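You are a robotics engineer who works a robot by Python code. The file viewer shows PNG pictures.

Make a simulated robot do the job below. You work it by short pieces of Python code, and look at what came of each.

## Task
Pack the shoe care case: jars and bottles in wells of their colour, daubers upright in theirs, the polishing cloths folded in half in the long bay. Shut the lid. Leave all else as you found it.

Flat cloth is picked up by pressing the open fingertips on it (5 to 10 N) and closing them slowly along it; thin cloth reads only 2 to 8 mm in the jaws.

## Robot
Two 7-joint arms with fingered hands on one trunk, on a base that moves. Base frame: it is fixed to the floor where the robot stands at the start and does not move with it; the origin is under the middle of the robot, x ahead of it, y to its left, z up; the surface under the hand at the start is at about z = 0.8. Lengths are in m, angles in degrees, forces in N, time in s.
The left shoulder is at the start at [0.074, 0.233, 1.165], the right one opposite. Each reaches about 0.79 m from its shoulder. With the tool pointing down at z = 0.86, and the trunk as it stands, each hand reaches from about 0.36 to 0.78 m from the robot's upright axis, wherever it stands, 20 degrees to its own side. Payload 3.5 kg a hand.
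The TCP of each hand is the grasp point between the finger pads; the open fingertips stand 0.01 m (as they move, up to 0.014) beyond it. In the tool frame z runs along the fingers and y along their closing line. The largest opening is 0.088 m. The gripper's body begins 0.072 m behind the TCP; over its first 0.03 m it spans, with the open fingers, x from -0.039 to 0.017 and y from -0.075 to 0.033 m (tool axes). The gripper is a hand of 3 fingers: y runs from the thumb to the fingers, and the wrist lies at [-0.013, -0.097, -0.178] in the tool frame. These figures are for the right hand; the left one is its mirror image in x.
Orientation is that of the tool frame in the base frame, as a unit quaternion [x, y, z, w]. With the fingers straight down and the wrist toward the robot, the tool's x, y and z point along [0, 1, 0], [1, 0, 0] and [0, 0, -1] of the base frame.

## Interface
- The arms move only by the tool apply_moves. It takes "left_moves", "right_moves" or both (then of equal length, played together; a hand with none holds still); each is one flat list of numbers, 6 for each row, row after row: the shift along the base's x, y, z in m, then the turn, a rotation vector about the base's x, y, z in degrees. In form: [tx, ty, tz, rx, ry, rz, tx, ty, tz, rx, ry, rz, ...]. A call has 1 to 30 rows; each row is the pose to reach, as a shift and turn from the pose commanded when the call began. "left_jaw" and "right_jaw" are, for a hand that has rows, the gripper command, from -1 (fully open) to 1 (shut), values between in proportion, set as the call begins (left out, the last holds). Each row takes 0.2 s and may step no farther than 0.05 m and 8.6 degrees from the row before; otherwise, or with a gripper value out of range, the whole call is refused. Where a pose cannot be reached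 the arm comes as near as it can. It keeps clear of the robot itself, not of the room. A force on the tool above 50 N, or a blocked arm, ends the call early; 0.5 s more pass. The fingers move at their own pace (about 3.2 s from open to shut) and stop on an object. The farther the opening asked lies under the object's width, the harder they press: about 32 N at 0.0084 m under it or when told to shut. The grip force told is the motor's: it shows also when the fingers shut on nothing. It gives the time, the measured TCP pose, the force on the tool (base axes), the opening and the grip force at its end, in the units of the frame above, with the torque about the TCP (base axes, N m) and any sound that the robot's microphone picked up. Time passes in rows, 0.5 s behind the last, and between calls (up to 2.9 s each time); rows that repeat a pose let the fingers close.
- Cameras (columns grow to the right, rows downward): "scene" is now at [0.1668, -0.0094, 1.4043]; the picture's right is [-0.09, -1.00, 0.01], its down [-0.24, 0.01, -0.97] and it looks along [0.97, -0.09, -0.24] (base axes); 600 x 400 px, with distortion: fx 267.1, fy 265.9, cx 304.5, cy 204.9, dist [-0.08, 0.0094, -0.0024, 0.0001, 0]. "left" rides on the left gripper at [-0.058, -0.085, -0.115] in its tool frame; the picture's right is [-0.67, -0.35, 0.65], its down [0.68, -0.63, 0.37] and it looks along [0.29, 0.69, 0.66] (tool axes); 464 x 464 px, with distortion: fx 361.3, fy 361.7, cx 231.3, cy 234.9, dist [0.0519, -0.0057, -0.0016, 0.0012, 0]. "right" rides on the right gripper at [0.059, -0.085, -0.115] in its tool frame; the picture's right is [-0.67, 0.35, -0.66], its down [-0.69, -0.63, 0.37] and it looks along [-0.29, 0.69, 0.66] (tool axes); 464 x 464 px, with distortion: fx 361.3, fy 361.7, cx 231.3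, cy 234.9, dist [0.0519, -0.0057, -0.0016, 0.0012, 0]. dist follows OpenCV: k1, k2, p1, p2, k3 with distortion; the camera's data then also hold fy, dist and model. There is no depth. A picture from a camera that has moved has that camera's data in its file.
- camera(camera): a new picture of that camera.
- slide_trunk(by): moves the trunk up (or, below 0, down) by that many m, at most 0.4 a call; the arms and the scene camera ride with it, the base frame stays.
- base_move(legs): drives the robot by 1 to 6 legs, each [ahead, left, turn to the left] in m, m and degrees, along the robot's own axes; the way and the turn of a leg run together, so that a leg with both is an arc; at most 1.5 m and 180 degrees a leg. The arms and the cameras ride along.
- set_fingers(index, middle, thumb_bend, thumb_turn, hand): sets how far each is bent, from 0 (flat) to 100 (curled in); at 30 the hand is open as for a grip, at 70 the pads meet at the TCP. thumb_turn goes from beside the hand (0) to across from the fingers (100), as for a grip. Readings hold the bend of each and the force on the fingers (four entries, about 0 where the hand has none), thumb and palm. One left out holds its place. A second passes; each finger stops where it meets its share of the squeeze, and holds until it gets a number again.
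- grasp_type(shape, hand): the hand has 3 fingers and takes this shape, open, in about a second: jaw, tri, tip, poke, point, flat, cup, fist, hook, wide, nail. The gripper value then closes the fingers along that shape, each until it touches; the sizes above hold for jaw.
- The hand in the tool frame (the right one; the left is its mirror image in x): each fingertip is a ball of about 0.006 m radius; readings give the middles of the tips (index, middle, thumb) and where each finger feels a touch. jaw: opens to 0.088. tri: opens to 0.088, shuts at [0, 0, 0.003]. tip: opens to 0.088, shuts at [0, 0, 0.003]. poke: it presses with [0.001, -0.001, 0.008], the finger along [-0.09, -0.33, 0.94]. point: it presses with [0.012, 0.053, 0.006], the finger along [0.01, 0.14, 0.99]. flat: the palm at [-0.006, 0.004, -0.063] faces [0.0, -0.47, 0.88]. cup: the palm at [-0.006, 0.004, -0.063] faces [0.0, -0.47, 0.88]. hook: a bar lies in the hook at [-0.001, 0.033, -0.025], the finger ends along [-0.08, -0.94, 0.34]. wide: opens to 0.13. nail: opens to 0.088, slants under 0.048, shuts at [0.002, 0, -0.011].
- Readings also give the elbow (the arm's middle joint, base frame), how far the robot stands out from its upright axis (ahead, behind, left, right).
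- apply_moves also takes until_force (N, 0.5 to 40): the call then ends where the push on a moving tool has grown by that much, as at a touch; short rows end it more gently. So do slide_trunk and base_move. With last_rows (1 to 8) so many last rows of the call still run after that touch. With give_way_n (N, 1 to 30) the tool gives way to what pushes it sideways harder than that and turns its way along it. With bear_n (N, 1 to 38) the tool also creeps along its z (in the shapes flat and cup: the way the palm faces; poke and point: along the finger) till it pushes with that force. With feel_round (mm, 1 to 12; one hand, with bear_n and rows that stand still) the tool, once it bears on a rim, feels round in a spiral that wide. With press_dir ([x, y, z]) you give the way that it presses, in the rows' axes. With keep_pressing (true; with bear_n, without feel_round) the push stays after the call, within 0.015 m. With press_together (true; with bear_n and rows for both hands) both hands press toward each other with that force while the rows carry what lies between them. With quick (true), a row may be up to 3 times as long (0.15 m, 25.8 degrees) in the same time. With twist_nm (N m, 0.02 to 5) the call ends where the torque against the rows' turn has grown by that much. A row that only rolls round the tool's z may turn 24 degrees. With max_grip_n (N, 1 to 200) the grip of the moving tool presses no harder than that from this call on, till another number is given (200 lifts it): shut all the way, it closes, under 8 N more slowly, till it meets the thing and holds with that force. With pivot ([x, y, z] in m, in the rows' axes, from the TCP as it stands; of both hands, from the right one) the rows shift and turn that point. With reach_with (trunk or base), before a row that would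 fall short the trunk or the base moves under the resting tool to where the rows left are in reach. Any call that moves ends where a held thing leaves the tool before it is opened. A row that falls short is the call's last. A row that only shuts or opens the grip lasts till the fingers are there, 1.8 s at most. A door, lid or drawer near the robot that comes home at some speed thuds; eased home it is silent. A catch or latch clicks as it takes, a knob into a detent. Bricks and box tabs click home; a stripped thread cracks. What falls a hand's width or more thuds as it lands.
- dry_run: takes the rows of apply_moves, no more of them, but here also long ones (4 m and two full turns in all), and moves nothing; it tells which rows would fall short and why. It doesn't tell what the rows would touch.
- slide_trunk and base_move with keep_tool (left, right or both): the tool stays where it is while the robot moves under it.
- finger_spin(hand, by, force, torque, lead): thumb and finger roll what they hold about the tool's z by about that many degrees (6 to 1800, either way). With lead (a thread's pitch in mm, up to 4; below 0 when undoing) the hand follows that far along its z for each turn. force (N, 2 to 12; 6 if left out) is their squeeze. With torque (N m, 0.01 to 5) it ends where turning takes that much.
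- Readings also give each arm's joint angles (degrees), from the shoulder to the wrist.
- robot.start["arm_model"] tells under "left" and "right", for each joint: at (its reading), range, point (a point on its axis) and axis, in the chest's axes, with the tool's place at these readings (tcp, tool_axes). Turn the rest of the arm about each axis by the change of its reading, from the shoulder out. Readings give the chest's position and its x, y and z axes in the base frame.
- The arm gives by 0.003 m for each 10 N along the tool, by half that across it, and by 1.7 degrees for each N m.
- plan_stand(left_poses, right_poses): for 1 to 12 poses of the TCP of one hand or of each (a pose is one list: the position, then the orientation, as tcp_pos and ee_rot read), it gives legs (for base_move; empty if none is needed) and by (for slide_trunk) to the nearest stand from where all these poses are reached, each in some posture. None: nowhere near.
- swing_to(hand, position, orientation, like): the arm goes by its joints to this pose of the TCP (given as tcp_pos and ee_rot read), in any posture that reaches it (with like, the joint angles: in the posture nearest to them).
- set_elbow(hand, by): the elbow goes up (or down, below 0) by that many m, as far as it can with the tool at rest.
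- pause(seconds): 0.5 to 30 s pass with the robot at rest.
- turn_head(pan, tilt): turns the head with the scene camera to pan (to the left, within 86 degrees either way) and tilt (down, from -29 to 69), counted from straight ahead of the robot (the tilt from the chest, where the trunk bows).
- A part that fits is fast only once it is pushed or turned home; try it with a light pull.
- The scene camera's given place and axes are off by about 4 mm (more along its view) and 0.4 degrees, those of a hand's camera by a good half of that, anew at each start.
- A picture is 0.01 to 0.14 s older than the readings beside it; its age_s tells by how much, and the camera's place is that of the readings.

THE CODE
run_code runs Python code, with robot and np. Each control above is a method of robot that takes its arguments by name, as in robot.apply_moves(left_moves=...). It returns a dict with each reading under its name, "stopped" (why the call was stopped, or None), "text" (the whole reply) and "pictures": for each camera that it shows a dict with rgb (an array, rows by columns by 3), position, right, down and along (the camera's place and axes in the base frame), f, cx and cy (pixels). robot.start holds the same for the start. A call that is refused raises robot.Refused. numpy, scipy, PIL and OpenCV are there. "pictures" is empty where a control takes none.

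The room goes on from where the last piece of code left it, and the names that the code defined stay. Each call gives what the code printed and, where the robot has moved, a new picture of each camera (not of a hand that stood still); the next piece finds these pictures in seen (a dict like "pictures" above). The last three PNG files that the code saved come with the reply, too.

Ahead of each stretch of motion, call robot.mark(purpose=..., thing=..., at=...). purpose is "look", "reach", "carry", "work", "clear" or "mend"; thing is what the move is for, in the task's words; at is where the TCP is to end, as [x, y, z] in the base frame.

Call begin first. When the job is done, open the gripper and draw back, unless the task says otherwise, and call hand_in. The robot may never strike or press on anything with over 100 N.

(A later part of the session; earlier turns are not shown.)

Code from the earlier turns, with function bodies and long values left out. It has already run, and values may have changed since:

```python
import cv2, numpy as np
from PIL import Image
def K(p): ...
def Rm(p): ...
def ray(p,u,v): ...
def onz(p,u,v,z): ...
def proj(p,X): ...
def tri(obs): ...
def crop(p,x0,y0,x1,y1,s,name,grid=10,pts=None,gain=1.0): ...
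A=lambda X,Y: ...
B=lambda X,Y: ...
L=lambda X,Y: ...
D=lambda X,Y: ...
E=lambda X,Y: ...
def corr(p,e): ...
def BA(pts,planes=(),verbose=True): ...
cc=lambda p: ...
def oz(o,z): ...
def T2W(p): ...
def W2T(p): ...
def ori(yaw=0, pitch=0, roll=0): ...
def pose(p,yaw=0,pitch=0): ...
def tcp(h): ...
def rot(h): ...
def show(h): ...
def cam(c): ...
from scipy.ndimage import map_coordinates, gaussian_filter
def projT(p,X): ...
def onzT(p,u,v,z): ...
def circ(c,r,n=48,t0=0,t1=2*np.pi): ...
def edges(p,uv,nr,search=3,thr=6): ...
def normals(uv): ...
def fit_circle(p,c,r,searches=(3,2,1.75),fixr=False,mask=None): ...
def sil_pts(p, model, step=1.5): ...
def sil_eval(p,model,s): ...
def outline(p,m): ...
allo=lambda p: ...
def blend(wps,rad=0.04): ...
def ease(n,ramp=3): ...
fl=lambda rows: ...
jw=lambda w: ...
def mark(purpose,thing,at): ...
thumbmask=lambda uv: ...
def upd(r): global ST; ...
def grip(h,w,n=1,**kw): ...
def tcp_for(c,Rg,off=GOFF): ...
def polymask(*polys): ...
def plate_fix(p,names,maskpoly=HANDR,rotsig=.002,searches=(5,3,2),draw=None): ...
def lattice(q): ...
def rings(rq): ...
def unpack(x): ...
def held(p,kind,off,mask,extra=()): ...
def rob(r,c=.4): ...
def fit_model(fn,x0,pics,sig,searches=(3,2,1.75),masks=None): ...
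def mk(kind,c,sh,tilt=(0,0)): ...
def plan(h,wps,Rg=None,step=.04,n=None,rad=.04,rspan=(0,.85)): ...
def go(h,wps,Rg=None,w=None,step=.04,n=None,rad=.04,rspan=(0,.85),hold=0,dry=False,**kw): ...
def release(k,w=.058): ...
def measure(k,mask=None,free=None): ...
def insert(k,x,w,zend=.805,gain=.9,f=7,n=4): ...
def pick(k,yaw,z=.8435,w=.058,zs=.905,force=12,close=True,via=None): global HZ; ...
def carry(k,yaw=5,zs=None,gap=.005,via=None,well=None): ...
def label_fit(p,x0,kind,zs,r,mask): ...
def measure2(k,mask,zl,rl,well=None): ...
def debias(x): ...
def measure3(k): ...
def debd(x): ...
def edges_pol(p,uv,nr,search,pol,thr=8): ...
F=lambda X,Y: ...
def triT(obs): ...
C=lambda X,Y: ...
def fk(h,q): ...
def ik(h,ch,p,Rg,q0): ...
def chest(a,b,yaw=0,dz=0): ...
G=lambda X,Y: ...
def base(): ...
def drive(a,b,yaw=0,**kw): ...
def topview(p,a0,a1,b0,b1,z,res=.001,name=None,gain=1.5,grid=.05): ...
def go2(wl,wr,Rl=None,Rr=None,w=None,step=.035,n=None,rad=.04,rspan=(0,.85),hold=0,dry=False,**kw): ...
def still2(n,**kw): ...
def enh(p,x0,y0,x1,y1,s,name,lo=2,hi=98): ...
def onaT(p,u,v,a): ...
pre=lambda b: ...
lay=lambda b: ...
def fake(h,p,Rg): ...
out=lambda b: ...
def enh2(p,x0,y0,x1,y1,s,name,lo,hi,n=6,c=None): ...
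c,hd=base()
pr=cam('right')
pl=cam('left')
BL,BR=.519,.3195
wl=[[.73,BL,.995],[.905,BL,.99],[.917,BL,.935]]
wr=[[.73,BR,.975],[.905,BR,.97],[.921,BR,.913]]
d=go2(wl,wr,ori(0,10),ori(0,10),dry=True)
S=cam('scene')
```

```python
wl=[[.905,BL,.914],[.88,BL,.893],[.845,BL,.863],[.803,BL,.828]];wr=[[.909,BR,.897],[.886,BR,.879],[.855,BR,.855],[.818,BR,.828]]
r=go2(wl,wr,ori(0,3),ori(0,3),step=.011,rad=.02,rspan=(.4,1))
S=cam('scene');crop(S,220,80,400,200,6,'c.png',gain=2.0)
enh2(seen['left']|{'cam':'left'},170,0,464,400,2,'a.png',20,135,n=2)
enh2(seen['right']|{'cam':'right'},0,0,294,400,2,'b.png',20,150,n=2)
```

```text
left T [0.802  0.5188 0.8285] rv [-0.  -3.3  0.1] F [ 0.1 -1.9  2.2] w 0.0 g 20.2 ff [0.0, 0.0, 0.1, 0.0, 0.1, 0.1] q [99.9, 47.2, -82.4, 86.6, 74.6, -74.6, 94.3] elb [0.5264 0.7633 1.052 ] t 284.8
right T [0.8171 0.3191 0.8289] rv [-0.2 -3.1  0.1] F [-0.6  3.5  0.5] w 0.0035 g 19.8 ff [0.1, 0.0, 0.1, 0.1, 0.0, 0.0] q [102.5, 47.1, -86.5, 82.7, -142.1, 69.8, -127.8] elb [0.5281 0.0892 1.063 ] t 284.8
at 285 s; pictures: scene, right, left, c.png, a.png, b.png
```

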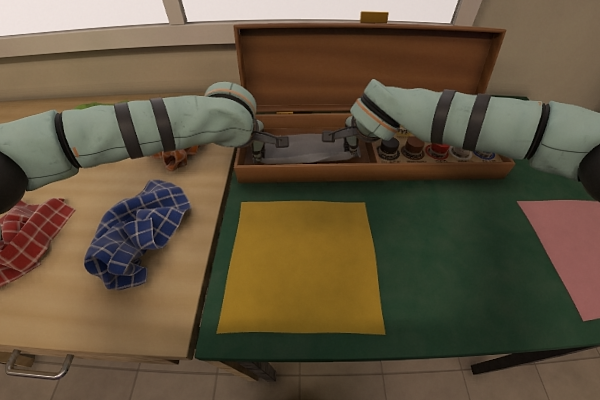

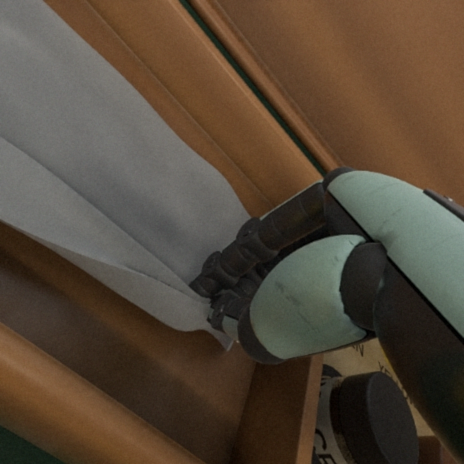

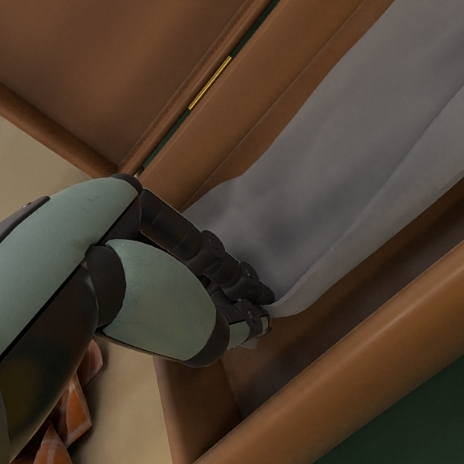

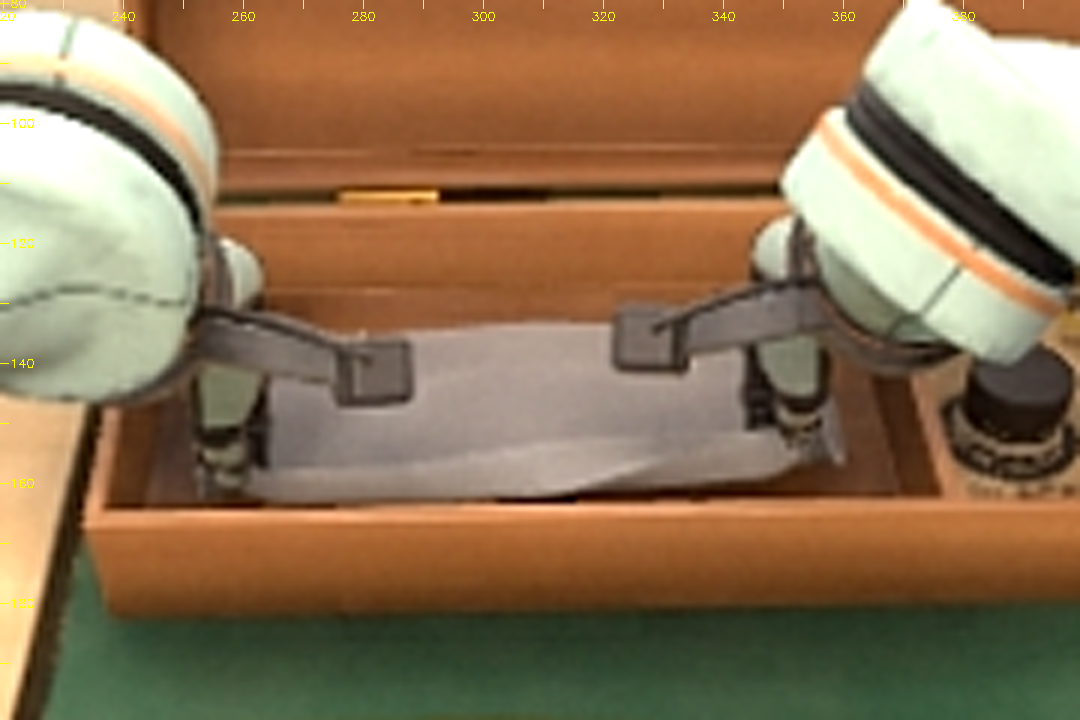

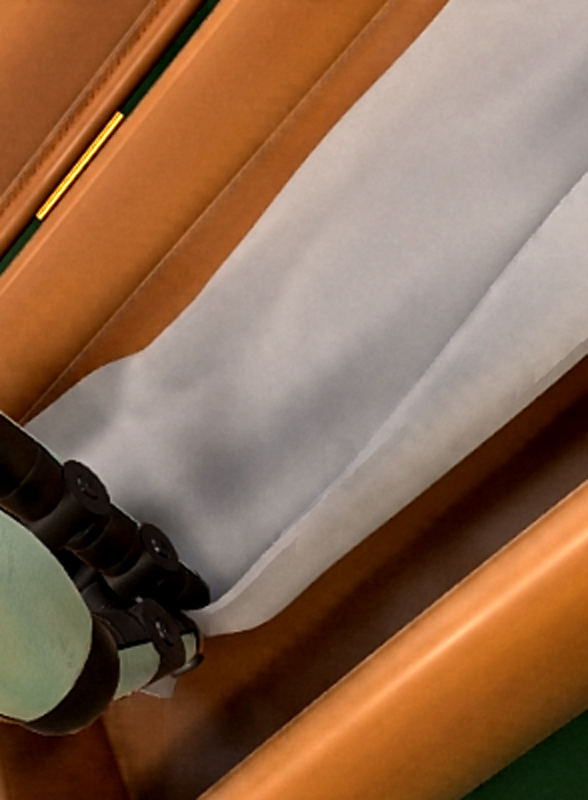

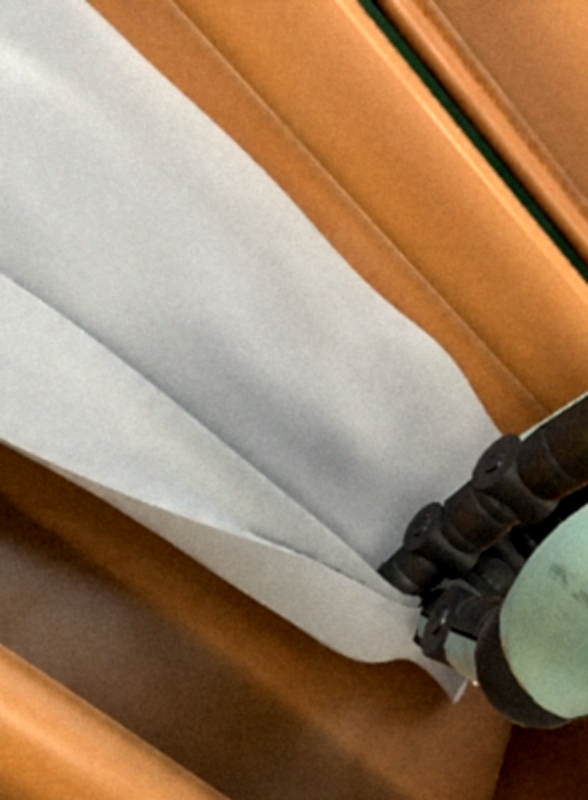

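```python
mark('clear','grey polishing cloth',[.75,.30,.92])
r=still2(1,left_jaw=jw(.016),right_jaw=jw(.016),max_grip_n=200)
r=go2([[.803,BL,.885],[.75,.535,.925]],[[.818,BR,.885],[.75,.30,.925]],ori(0,-20),ori(0,-20),step=.02,rad=.03,rspan=(.3,1))
S=cam('scene');pr=cam('right');pl=cam('left')
crop(S,220,95,400,195,7,'c.png',gain=2.0)
topview(pr,.73,.95,.25,.46,.812,res=.0003,name='a.png',grid=.02,gain=1.4)
topview(pl,.73,.95,.37,.58,.812,res=.0003,name='b.png',grid=.02,gain=1.7)
```

```text
left T [0.8021 0.5195 0.8279] rv [-0.  -3.3  0.1] F [-0.7 -0.7  0.1] w 0.0175 g 0.1 ff [0.0, 0.0, 0.0, 0.0, 0.0, 0.0] q [99.8, 47.3, -82.4, 86.8, 74.5, -74.7, 94.4] elb [0.5264 0.7633 1.052 ] t 286.1
right T [0.8175 0.319  0.8283] rv [-0.2 -3.1  0.1] F [-1.7  0.1  0.9] w 0.016 g 0.1 ff [0.1, 0.0, 0.1, 0.0, 0.0, 0.0] q [102.5, 47.2, -86.5, 82.7, -142.1, 69.8, -127.8] elb [0.5281 0.0892 1.063 ] t 286.1
[[-0.0051, 0.0139, 0.003], [0.0083, 0.0138, 0.0026], [0.0001, -0.0146, 0.0023]] [[0.0047, 0.0137, 0.003], [-0.0091, 0.0124, 0.0029], [-0.0004, -0.0149, 0.0036]]
left T [0.7497 0.5351 0.9251] rv [-0.  20.3  0.1] F [-0.1 -2.  -1.7] w 0.0175 g 0.2 ff [0.1, 0.0, 0.0, 0.2, 0.0, 0.0] q [111.4, 49.9, -78.8, 78.7, 118.6, -98.1, 83.8] elb [0.5197 0.7586 1.114 ] t 288.6
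right T [0.7499 0.3004 0.9256] rv [ 0.  20.   0.2] F [ 0.   0.8 -1.3] w 0.0156 g 0.2 ff [0.0, 0.1, 0.0, 0.0, 0.1, 0.0] q [115.3, 52.5, -85.9, 80.1, -114.5, 92.3, -154.7] elb [0.5126 0.0822 1.132 ] t 288.6
at 289 s; pictures: scene, right, left, c.png, a.png, b.png
```

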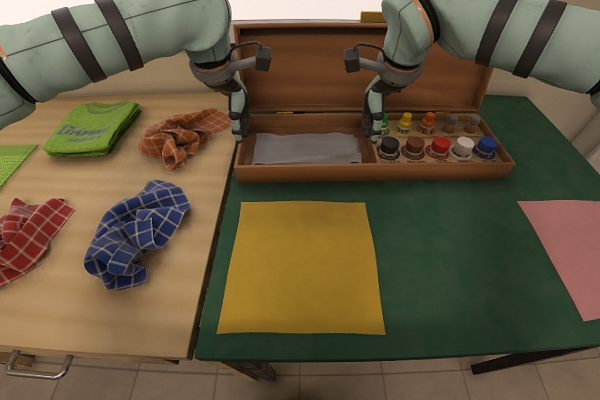

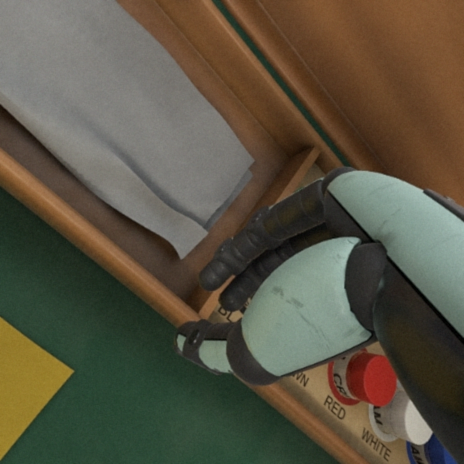

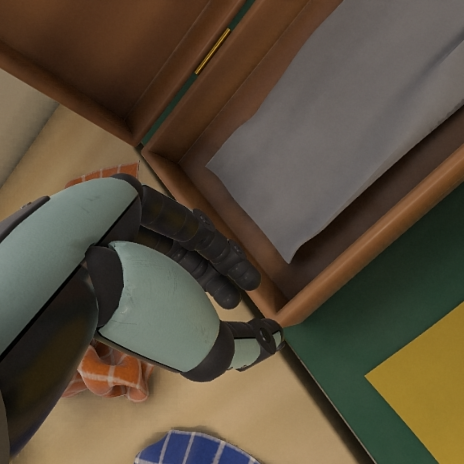

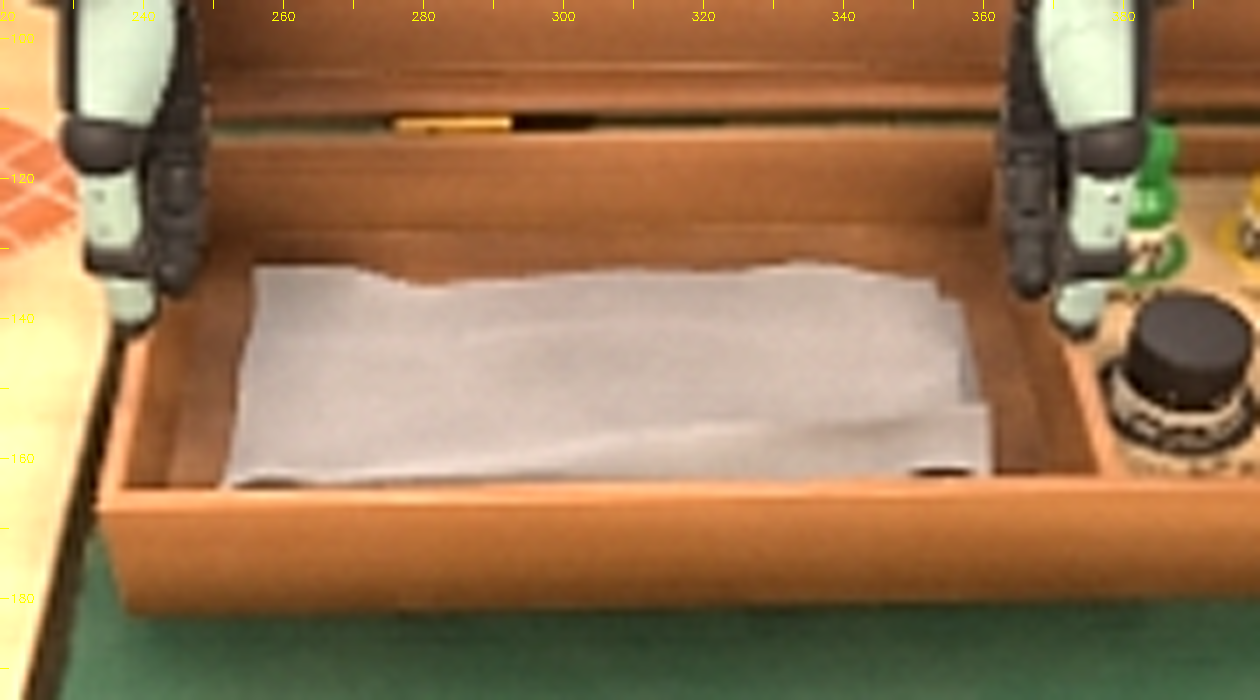

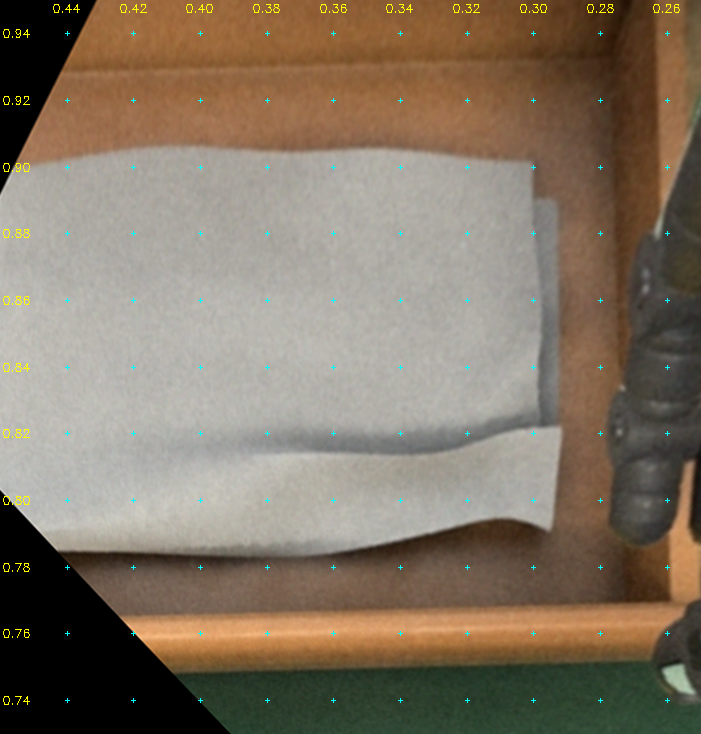

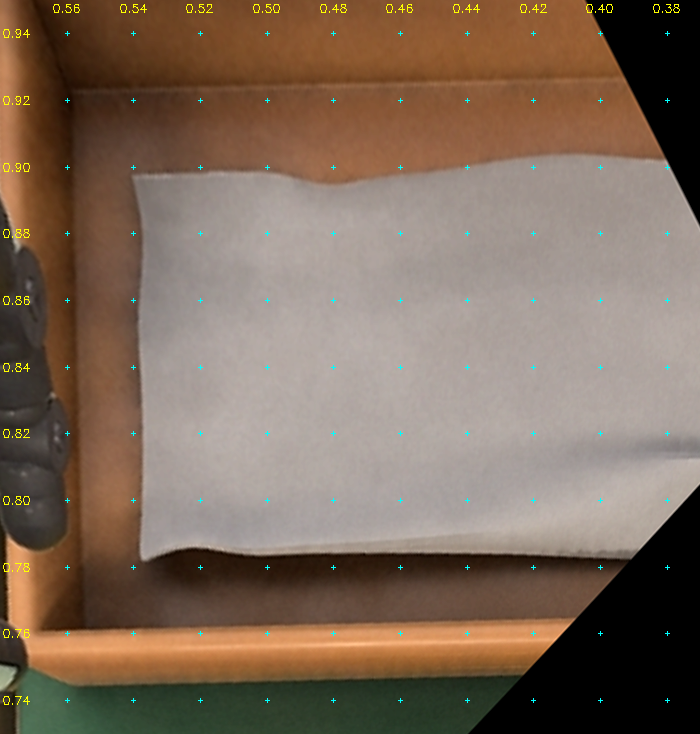

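```python
raw,aa,bb=topview(S,.40,.74,.25,.60,.801,res=.0005,name='a.png',grid=.02)
def cloth_mid(raw,aa,bb,bc):
    f_=gaussian_filter(raw.astype(float),(1,1,0));g=f_[...,0]-f_[...,1]*.85
    i=np.argmin(abs(aa-.568));j=np.argmin(abs(bb-bc));bg=-20;o=[]
    def run(v,i):
        th=(np.median(v[i-40:i+40])+bg)/2;u=i;d=i
        while u>0 and v[u]>th:u-=1
        while d<len(v)-1 and v[d]>th:d+=1
        return u,d
    for db in (.105,-.105):
        u,d=run(g[:,np.argmin(abs(bb-bc-db))],i);o.append((aa[d],aa[u],(aa[d]+aa[u])/2))
    u,d=run(g[i],j);print(np.array(o),bb[u],bb[d]);return o[0][2],o[1][2],bb[u],bb[d]
al,ar,bl,br=cloth_mid(raw,aa,bb,.424)
YL,YR=bl-.021,br+.021
wl=[[al+.01,YL,.88],[al,YL,.8135]];wr=[[ar+.01,YR,.88],[ar,YR,.8135]]
d=go2(wl,wr,ori(0,-.5),ori(0,-1.1),dry=True);print(d[:200]);assert 'every row' in d
mark('reach','yellow polishing cloth',[ar,YR,.81])
r=go2(wl,wr,ori(0,-.5),ori(0,-1.1),w=.059,step=.028,rspan=(0,.7))
mark('work','yellow polishing cloth',[ar,YR,.81])
r=still2(4,bear_n=10)
```

```text
[[0.444  0.695  0.5695]
 [0.4415 0.6935 0.5675]] 0.5500000000000055 0.2965000000000334
every row is in reach
left fingertips at the last pose, as now bent (base frame): [[0.732, 0.28, 0.811], [0.737, 0.293, 0.811], [0.708, 0.295, 0.812]]
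right fingertips at the last pose, as now bent (b
left T [0.5696 0.5295 0.8142] rv [0.1 0.6 0.1] F [ 0.4 -1.2  0.3] w 0.0585 g 0.1 ff [0.1, 0.1, 0.0, 0.0, 0.0, 0.0] q [103.4, 59.4, -91.4, 139.0, 78.6, -100.8, 140.7] elb [0.4994 0.8141 1.082 ] t 291.4
right T [0.5669 0.3172 0.8131] rv [ 0.1  1.4 -0.3] F [-1.3 -1.8  1.5] w 0.0581 g 0.1 ff [0.0, 0.0, 0.1, 0.0, 0.0, 0.0] q [106.1, 59.8, -94.5, 139.3, -161.5, 97.9, -98.5] elb [0.4991 0.0363 1.093 ] t 291.4
left T [0.569  0.5286 0.8092] rv [ 0.3  0.1 -0. ] F [1.8 0.6 9.8] w 0.0585 g 0.1 ff [0.1, 0.0, 0.0, 0.0, 0.0, 0.0] q [102.4, 58.7, -91.9, 138.7, 77.0, -101.2, 141.3] elb [0.5012 0.8126 1.077 ] t 292.4
right T [0.5666 0.3173 0.8109] rv [ 0.1  0.9 -0.3] F [-1.  -0.2 11.5] w 0.0589 g 0.1 ff [0.0, 0.1, 0.0, 0.0, 0.0, 0.0] q [105.7, 59.4, -95.1, 139.1, -162.8, 98.0, -98.1] elb [0.5001 0.0366 1.091 ] t 292.4
[[-0.0056, 0.0364, 0.003], [0.0095, 0.0365, 0.0031], [-0.0002, -0.0358, 0.0031]] [[0.0052, 0.0356, 0.0032], [-0.0099, 0.0366, 0.0025], [0.0014, -0.0357, 0.0036]]
at 292 s; pictures: scene, right, left, a.png
```

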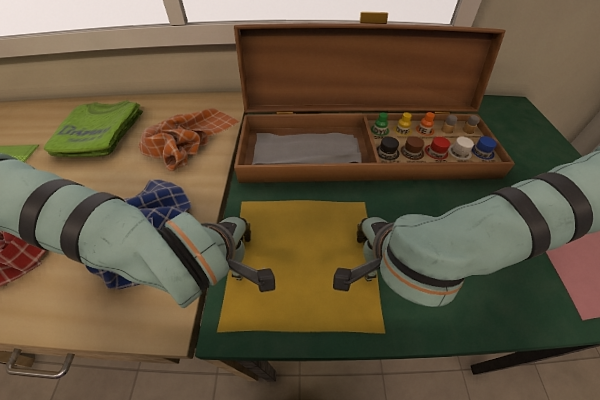

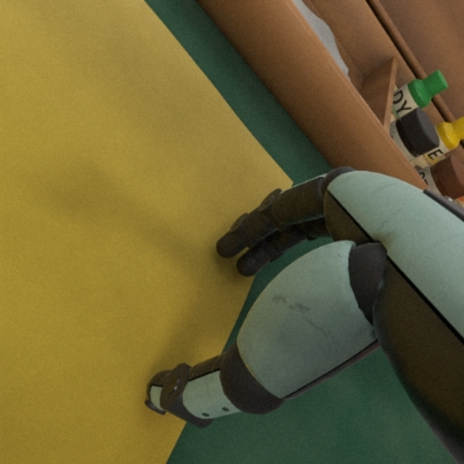

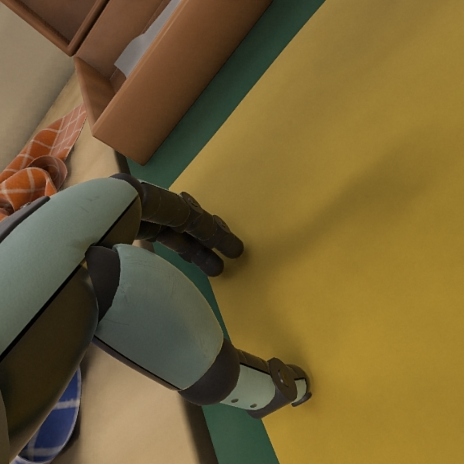

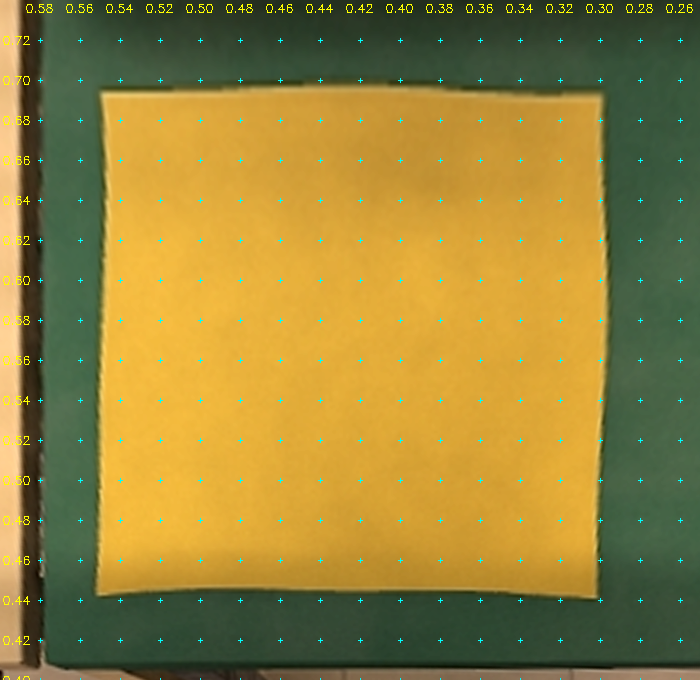

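```python
r=still2(2,bear_n=10,left_jaw=1,right_jaw=1,max_grip_n=20)
S=cam('scene');topview(S,.40,.74,.25,.60,.802,res=.0005,name='c.png',grid=.02)
pr=cam('right');pl=cam('left')
crop(pr,30,100,330,420,3,'a.png',gain=1.5)
crop(pl,134,100,434,420,3,'b.png',gain=1.5)
```

```text
STOPPED: stopped in row 1 (left hand): the held thing left the tool; the commanded pose is now the measured one
left T [0.5703 0.5284 0.8094] rv [ 0.2 -0.1 -0. ] F [ 1.1 -0.9  3.7] w 0.0234 g 0.0 ff [0.0, 0.0, 0.0, 0.0, 0.1, 0.0] q [102.5, 58.8, -91.8, 138.8, 76.9, -101.2, 141.3] elb [0.5012 0.8126 1.077 ] t 295.1
right T [0.5682 0.3175 0.8116] rv [ 0.1  0.8 -0.3] F [-3.1  1.1  1.7] w 0.0211 g 0.1 ff [0.0, 0.1, 0.0, 0.0, 0.0, 0.0] q [106.0, 59.5, -95.0, 139.2, -162.8, 98.1, -98.1] elb [0.5001 0.0366 1.092 ] t 295.1
[[-0.0042, 0.013, 0.0033], [0.0091, 0.0285, 0.0031], [0.0002, -0.0107, 0.0027]] [[0.0052, 0.013, 0.004], [-0.0088, 0.0341, 0.003], [0.0002, -0.0093, 0.003]]
at 295 s; pictures: scene, right, left, c.png, a.png, b.png
```

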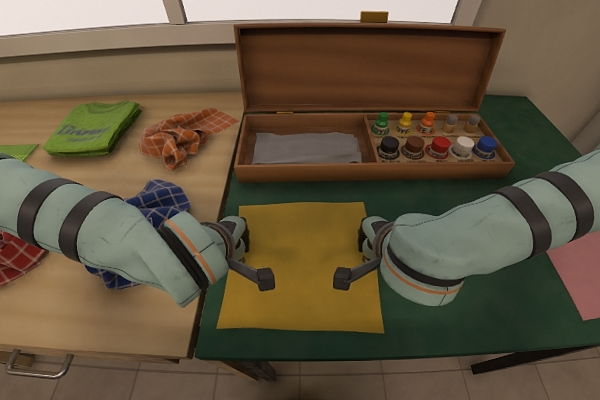

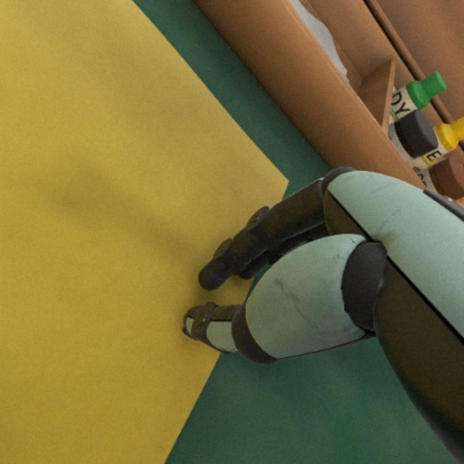

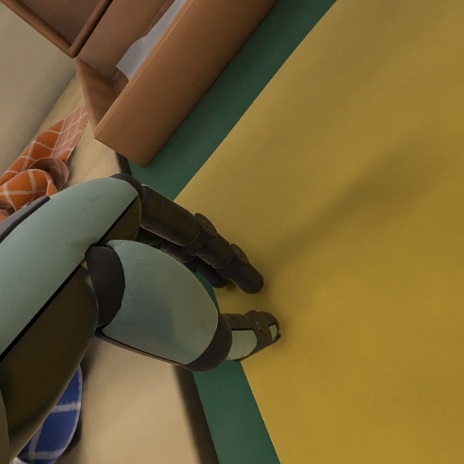

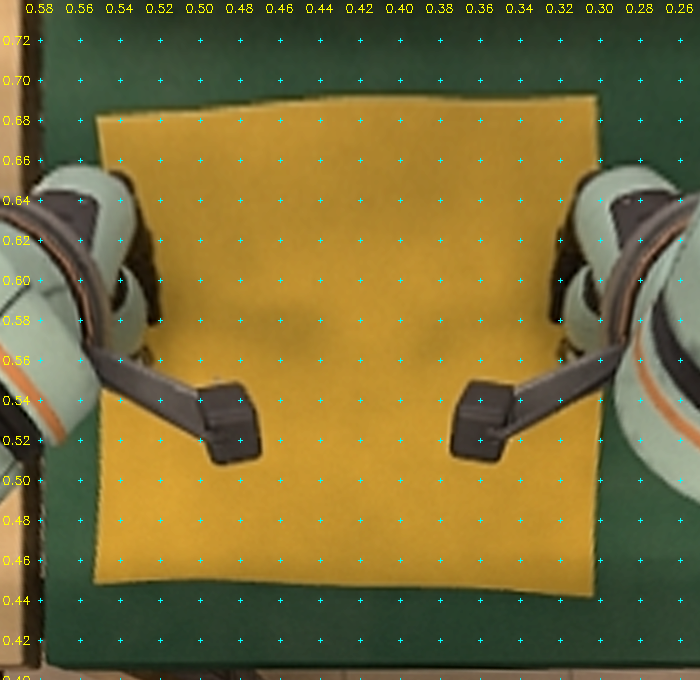

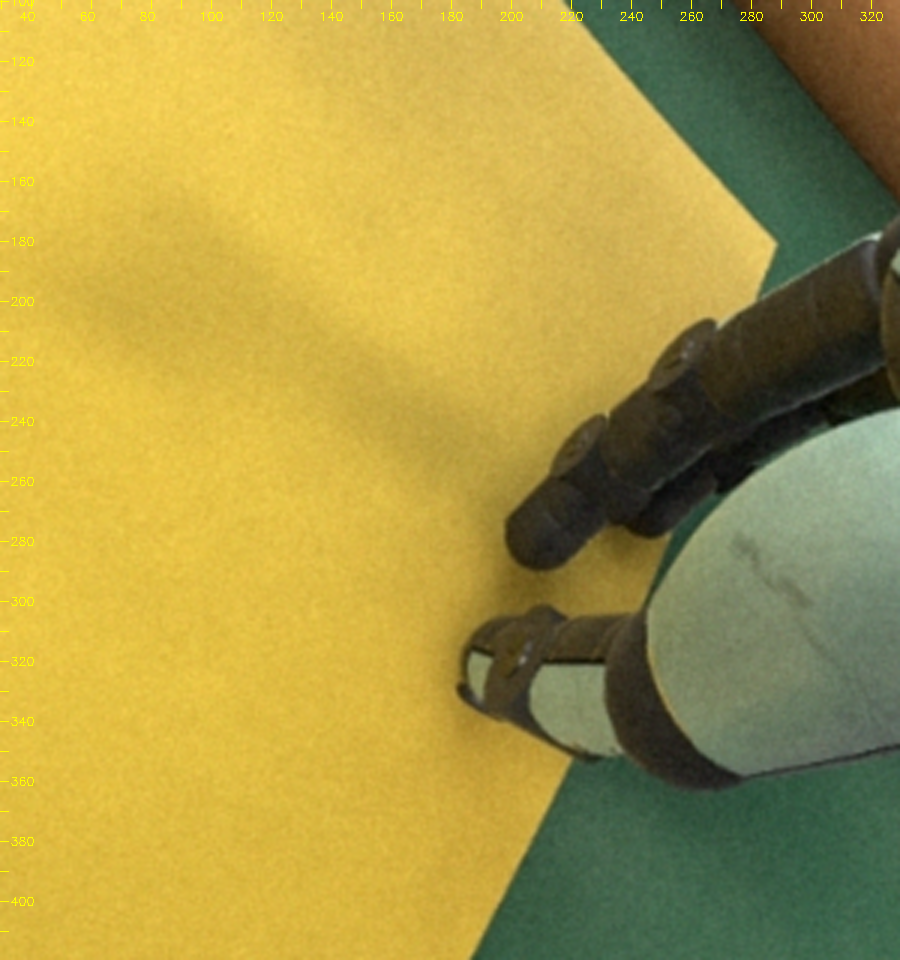

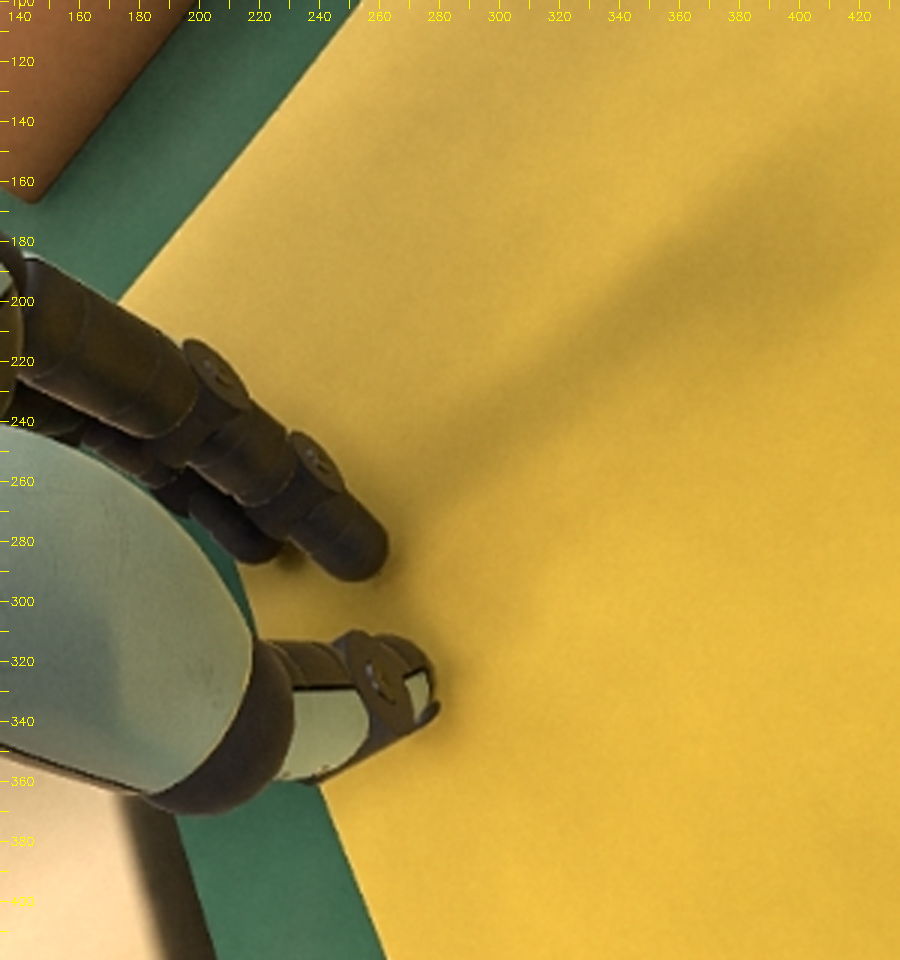

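```python
mark('mend','yellow polishing cloth (pinch again)',[.567,YR,.81])
def both(rows_l,rows_r,**kw):
    r=upd(robot.apply_moves(left_moves=fl(rows_l),right_moves=fl(rows_r),**kw));show('left');show('right');print(r['left_fingertips'],r['right_fingertips']);return r
wl=[[.568,YL,.826],[.566,YL,.8135]];wr=[[.567,YR,.826],[.567,YR,.8135]]
r=both(plan('left',wl,ori(0,.2),n=10,rad=.004),plan('right',wr,ori(0,-.1),n=10,rad=.004),left_jaw=jw(.054),right_jaw=jw(.066),max_grip_n=200)
r=still2(4,bear_n=9)
r=still2(2,bear_n=9,left_jaw=1,right_jaw=1)
S=cam('scene');topview(S,.40,.74,.25,.60,.802,res=.0005,name='c.png',grid=.02)
pr=cam('right');pl=cam('left')
crop(pr,30,100,330,420,3,'a.png',gain=1.3)
crop(pl,134,100,434,420,3,'b.png',gain=1.3)
```

```text
left T [0.5669 0.5294 0.8126] rv [ 0.2  0.1 -0. ] F [0.3 0.  1.3] w 0.0538 g 0.0 ff [0.1, 0.1, 0.0, 0.0, 0.0, 0.0] q [103.0, 59.2, -91.6, 139.7, 77.8, -101.8, 142.0] elb [0.4998 0.8131 1.08  ] t 297.7
right T [0.5672 0.3174 0.8132] rv [ 0.1  0.3 -0.3] F [-1.1  0.2  2.8] w 0.0644 g 0.0 ff [0.1, 0.0, 0.0, 0.0, 0.0, 0.0] q [106.3, 59.6, -95.2, 139.8, -163.2, 98.5, -97.8] elb [0.5001 0.0366 1.093 ] t 297.7
[[-0.0053, 0.0324, 0.0026], [0.0087, 0.0332, 0.0028], [-0.0001, -0.0338, 0.0014]] [[0.0053, 0.0387, 0.0025], [-0.0095, 0.0384, 0.0033], [0.0005, -0.0399, 0.0019]]
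left T [0.5661 0.5294 0.8095] rv [ 0.2 -0.1  0.1] F [-0.7  0.1  8.1] w 0.0534 g 0.0 ff [0.0, 0.0, 0.0, 0.0, 0.0, 0.0] q [102.3, 58.8, -91.9, 139.6, 76.9, -101.9, 142.3] elb [0.5007 0.8135 1.076 ] t 298.9
right T [0.5668 0.3173 0.8103] rv [ 0.1 -0.1 -0.1] F [-0.8 -0.3  8.5] w 0.0644 g 0.1 ff [0.1, 0.0, 0.0, 0.0, 0.0, 0.0] q [105.9, 59.3, -95.8, 139.7, -164.6, 98.5, -97.5] elb [0.5007 0.0379 1.091 ] t 298.9
[[-0.0053, 0.0324, 0.0026], [0.0087, 0.0332, 0.0028], [-0.0001, -0.0338, 0.0014]] [[0.0053, 0.0387, 0.0025], [-0.0095, 0.0384, 0.0033], [-0.0003, -0.0385, 0.0019]]
left T [0.5664 0.53   0.8091] rv [-0.  -0.3  0.1] F [ 1.3  1.7 11.6] w 0.007 g 32.5 ff [0.0, 0.0, 0.0, 0.1, 0.0, 0.0] q [102.1, 58.8, -91.9, 139.4, 76.5, -101.9, 142.2] elb [0.5007 0.8135 1.075 ] t 302.2
right T [0.5664 0.319  0.8095] rv [ 0.2 -0.1  0.1] F [-0.7  2.1  9.5] w 0.0164 g 31.9 ff [0.0, 0.0, 0.0, 0.0, 0.0, 0.0] q [105.6, 59.2, -95.7, 139.5, -164.6, 98.1, -97.4] elb [0.5007 0.0379 1.09  ] t 302.2
[[-0.0046, 0.01, 0.0023], [0.012, 0.0038, 0.0007], [-0.002, 0.0001, -0.0026]] [[0.0032, 0.0128, 0.0014], [-0.0084, 0.012, -0.0008], [0.0013, 0.0028, -0.0044]]
at 303 s; pictures: scene, right, left, c.png, a.png, b.png
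```

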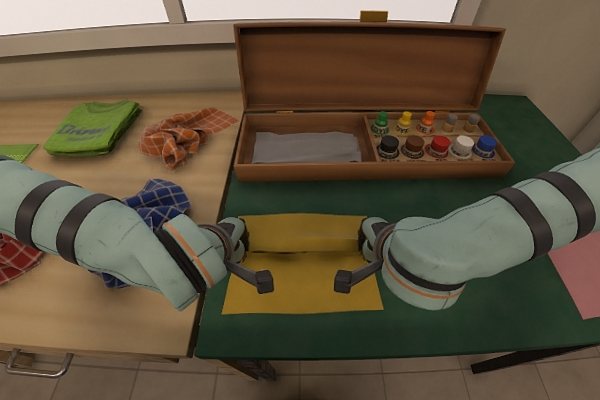

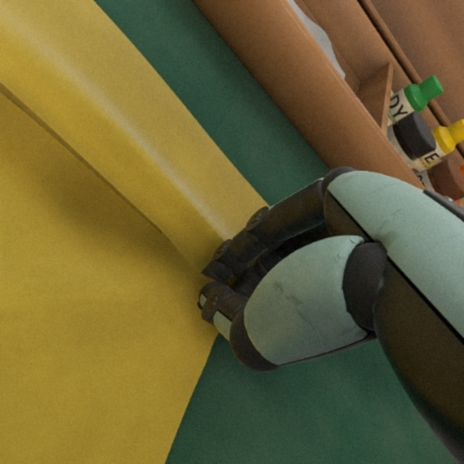

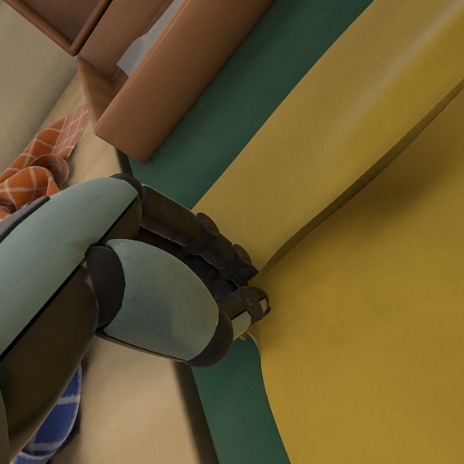

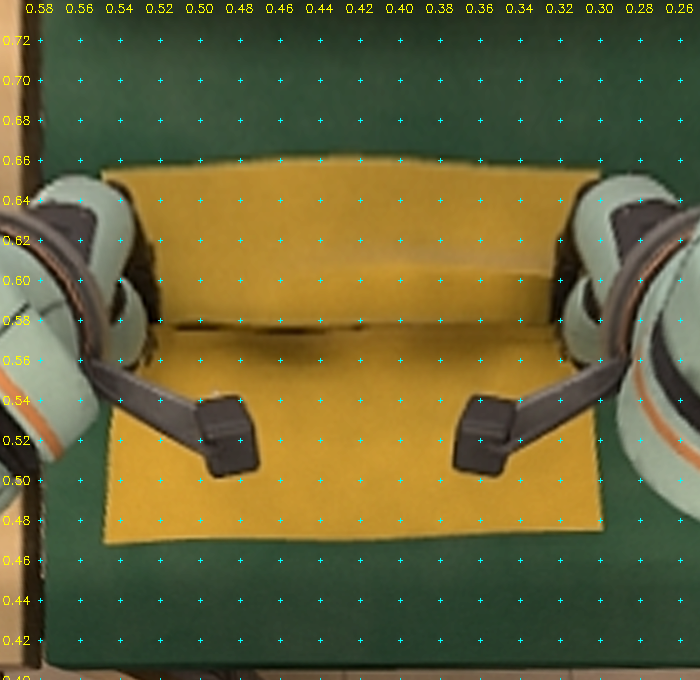

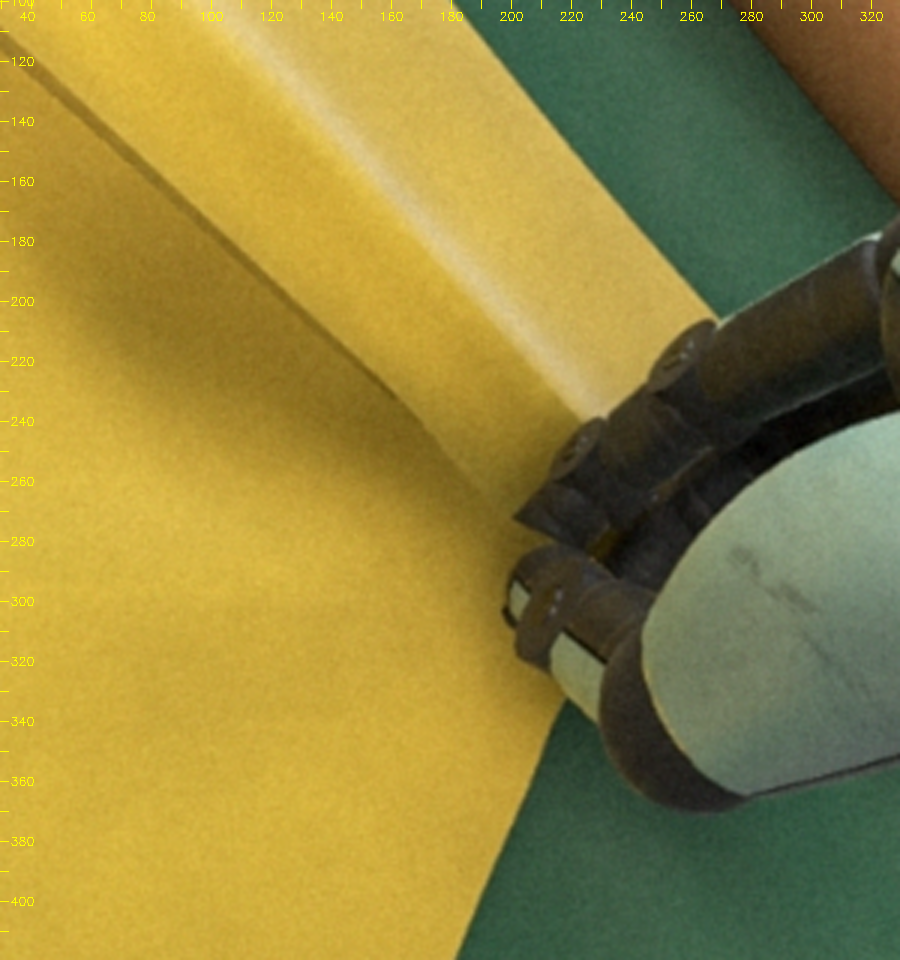

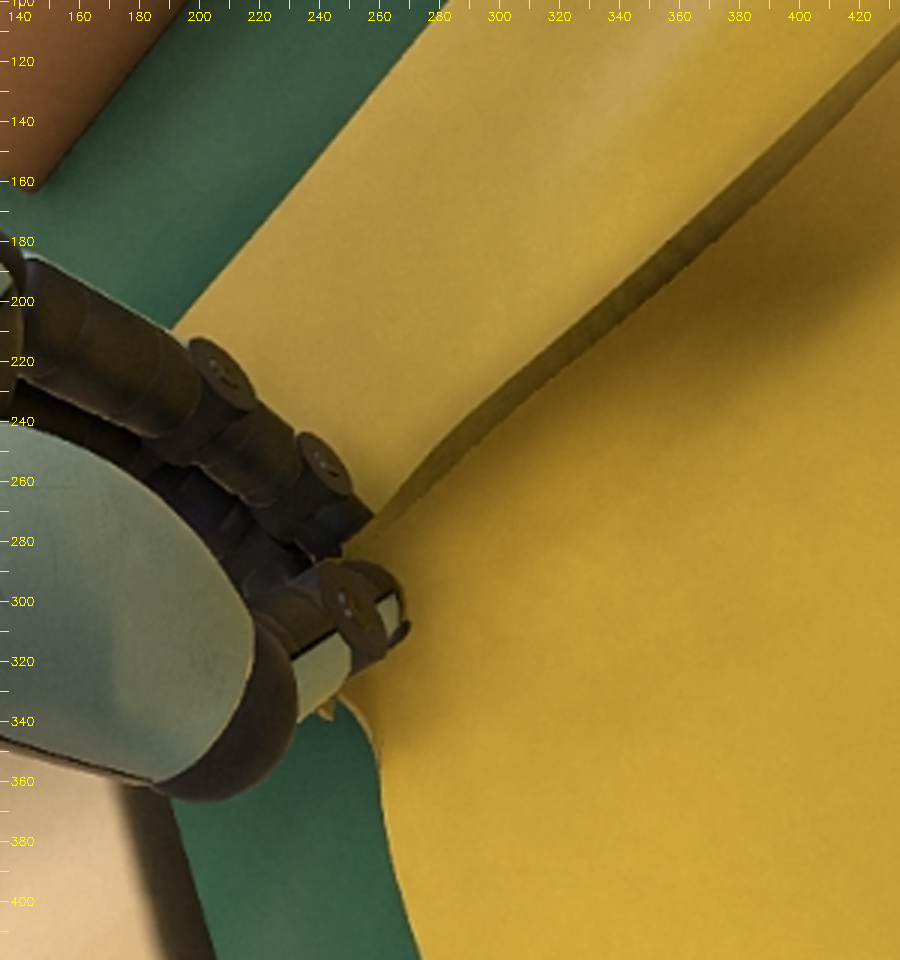

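```python
mark('carry','yellow polishing cloth',[.80,.312,.835])
r=go2([[.567,.528,.85],[.62,.525,.975]],[[.567,.320,.85],[.62,.317,.975]],ori(0,4),ori(0,4),step=.018,max_grip_n=20)
print(r['left_fingertips'],r['right_fingertips'])
S=cam('scene');pr=cam('right');pl=cam('left')
crop(S,200,130,420,260,6,'a.png',gain=1.8)
```

```text
left T [0.6202 0.5241 0.9702] rv [-0.1 -3.7  0.1] F [ 1.2 -0.8 -0.7] w 0.0008 g 19.8 ff [0.0, 0.0, 0.1, 0.1, 0.0, 0.0] q [120.9, 66.2, -79.6, 129.2, 102.5, -101.0, 123.8] elb [0.4691 0.8206 1.164 ] t 306.1
right T [0.6206 0.3158 0.9719] rv [-0.  -3.9 -0. ] F [ 0.   0.4 -1.4] w 0.0082 g 19.9 ff [0.0, 0.1, 0.0, 0.1, 0.0, 0.0] q [125.2, 68.6, -84.8, 129.9, -136.9, 96.2, -116.6] elb [0.4577 0.0215 1.178 ] t 306.1
[[-0.0045, 0.0094, 0.004], [0.0101, 0.0025, 0.002], [-0.0017, -0.0007, -0.0005]] [[0.0021, 0.0142, 0.0041], [-0.01, 0.01, 0.0012], [0.0003, 0.0028, -0.0019]]
at 306 s; pictures: scene, right, left, a.png
```

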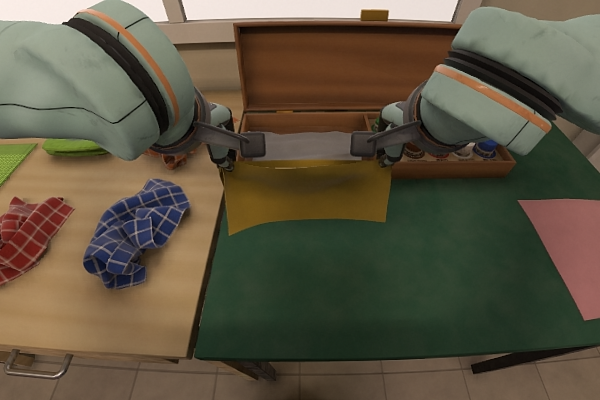

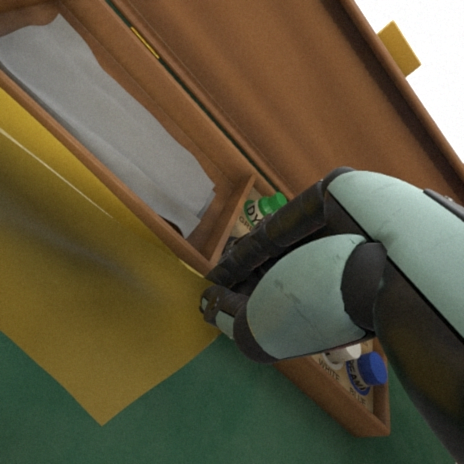

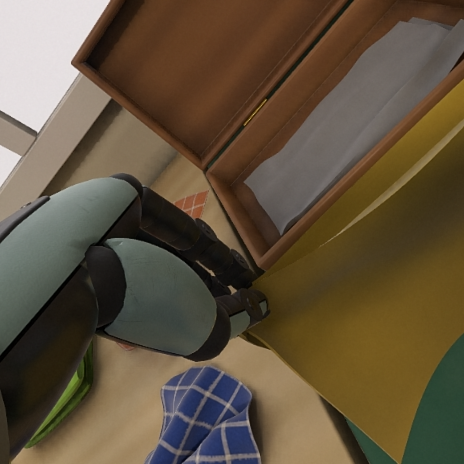

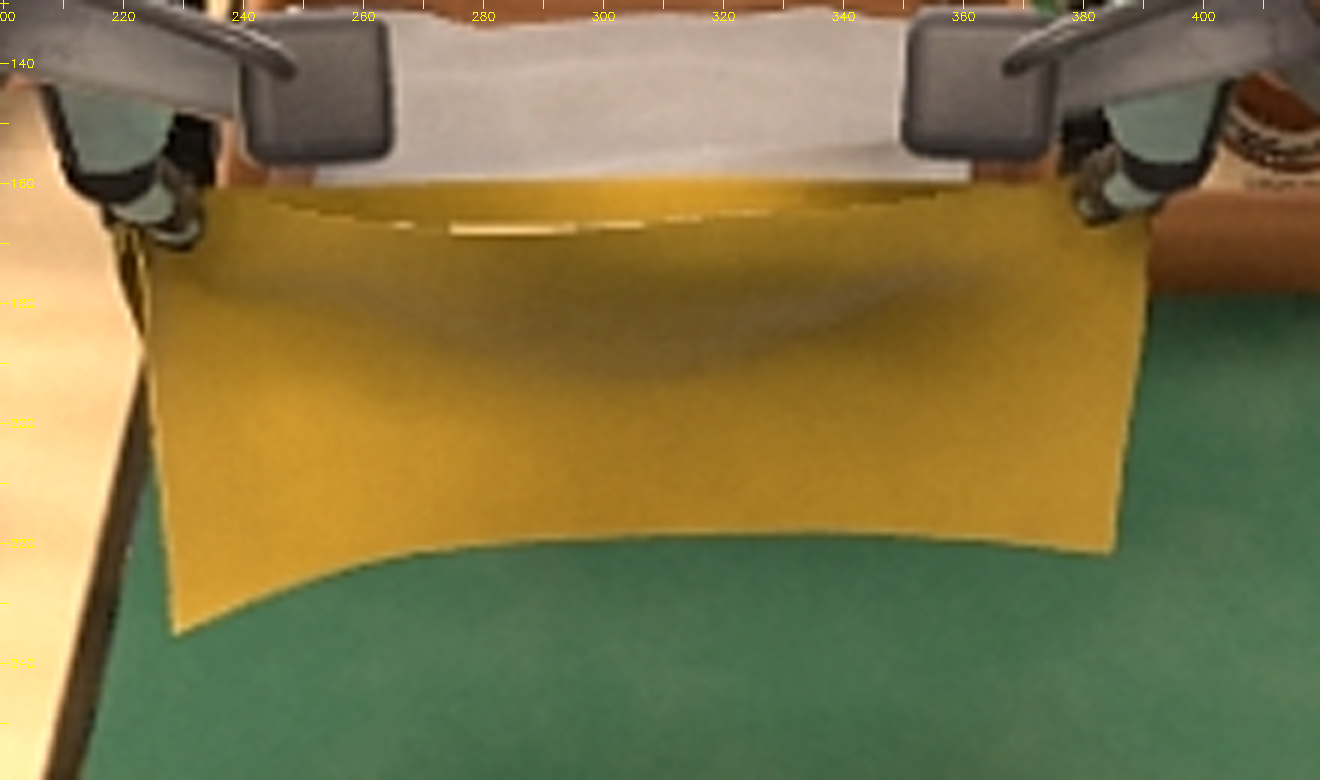

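```python
print('NR',triT([(S,385,221.5),(pr,104,426)]));print('NL',triT([(S,228.5,235.3),(pl,402,467)]))
# lower edge, by matching scene rays with the right picture's edge
Y=lambda p:(p['rgb'][...,0].astype(float)-p['rgb'][...,2]>45)&(p['rgb'][...,1]>.68*p['rgb'][...,0])
mr,ml=Y(pr),Y(pl)
for u,v in [(370,220.3),(340,218.3),(305,218.7),(270,221.3),(245,228)]:
    o=[]
    for a in np.arange(.52,.66,.002):
        X=onaT(S,u,v,a)
        for m,p in((mr,pr),(ml,pl)):
            q=projT(p,X)[0]
            if 0<=q[0]<463 and 0<=q[1]<463 and m[int(q[1]),int(q[0])]: o.append(X)
    print(u,v,o[0] if o else None)
```

```text
NR (array([0.5904, 0.295 , 0.8772]), [array([ 0.2, -0. ]), array([-0.5, -0.2])])
NL (array([0.561 , 0.532 , 0.8837]), [array([0.4, 0.1]), array([-1.2,  0.6])])
370 220.3 [0.528  0.347  0.9707]
340 218.3 [0.602  0.364  0.8696]
305 218.7 None
270 221.3 [0.596  0.4754 0.8698]
245 228 [0.578  0.5115 0.8777]
at 306 s; pictures: none, as the robot has not moved
```

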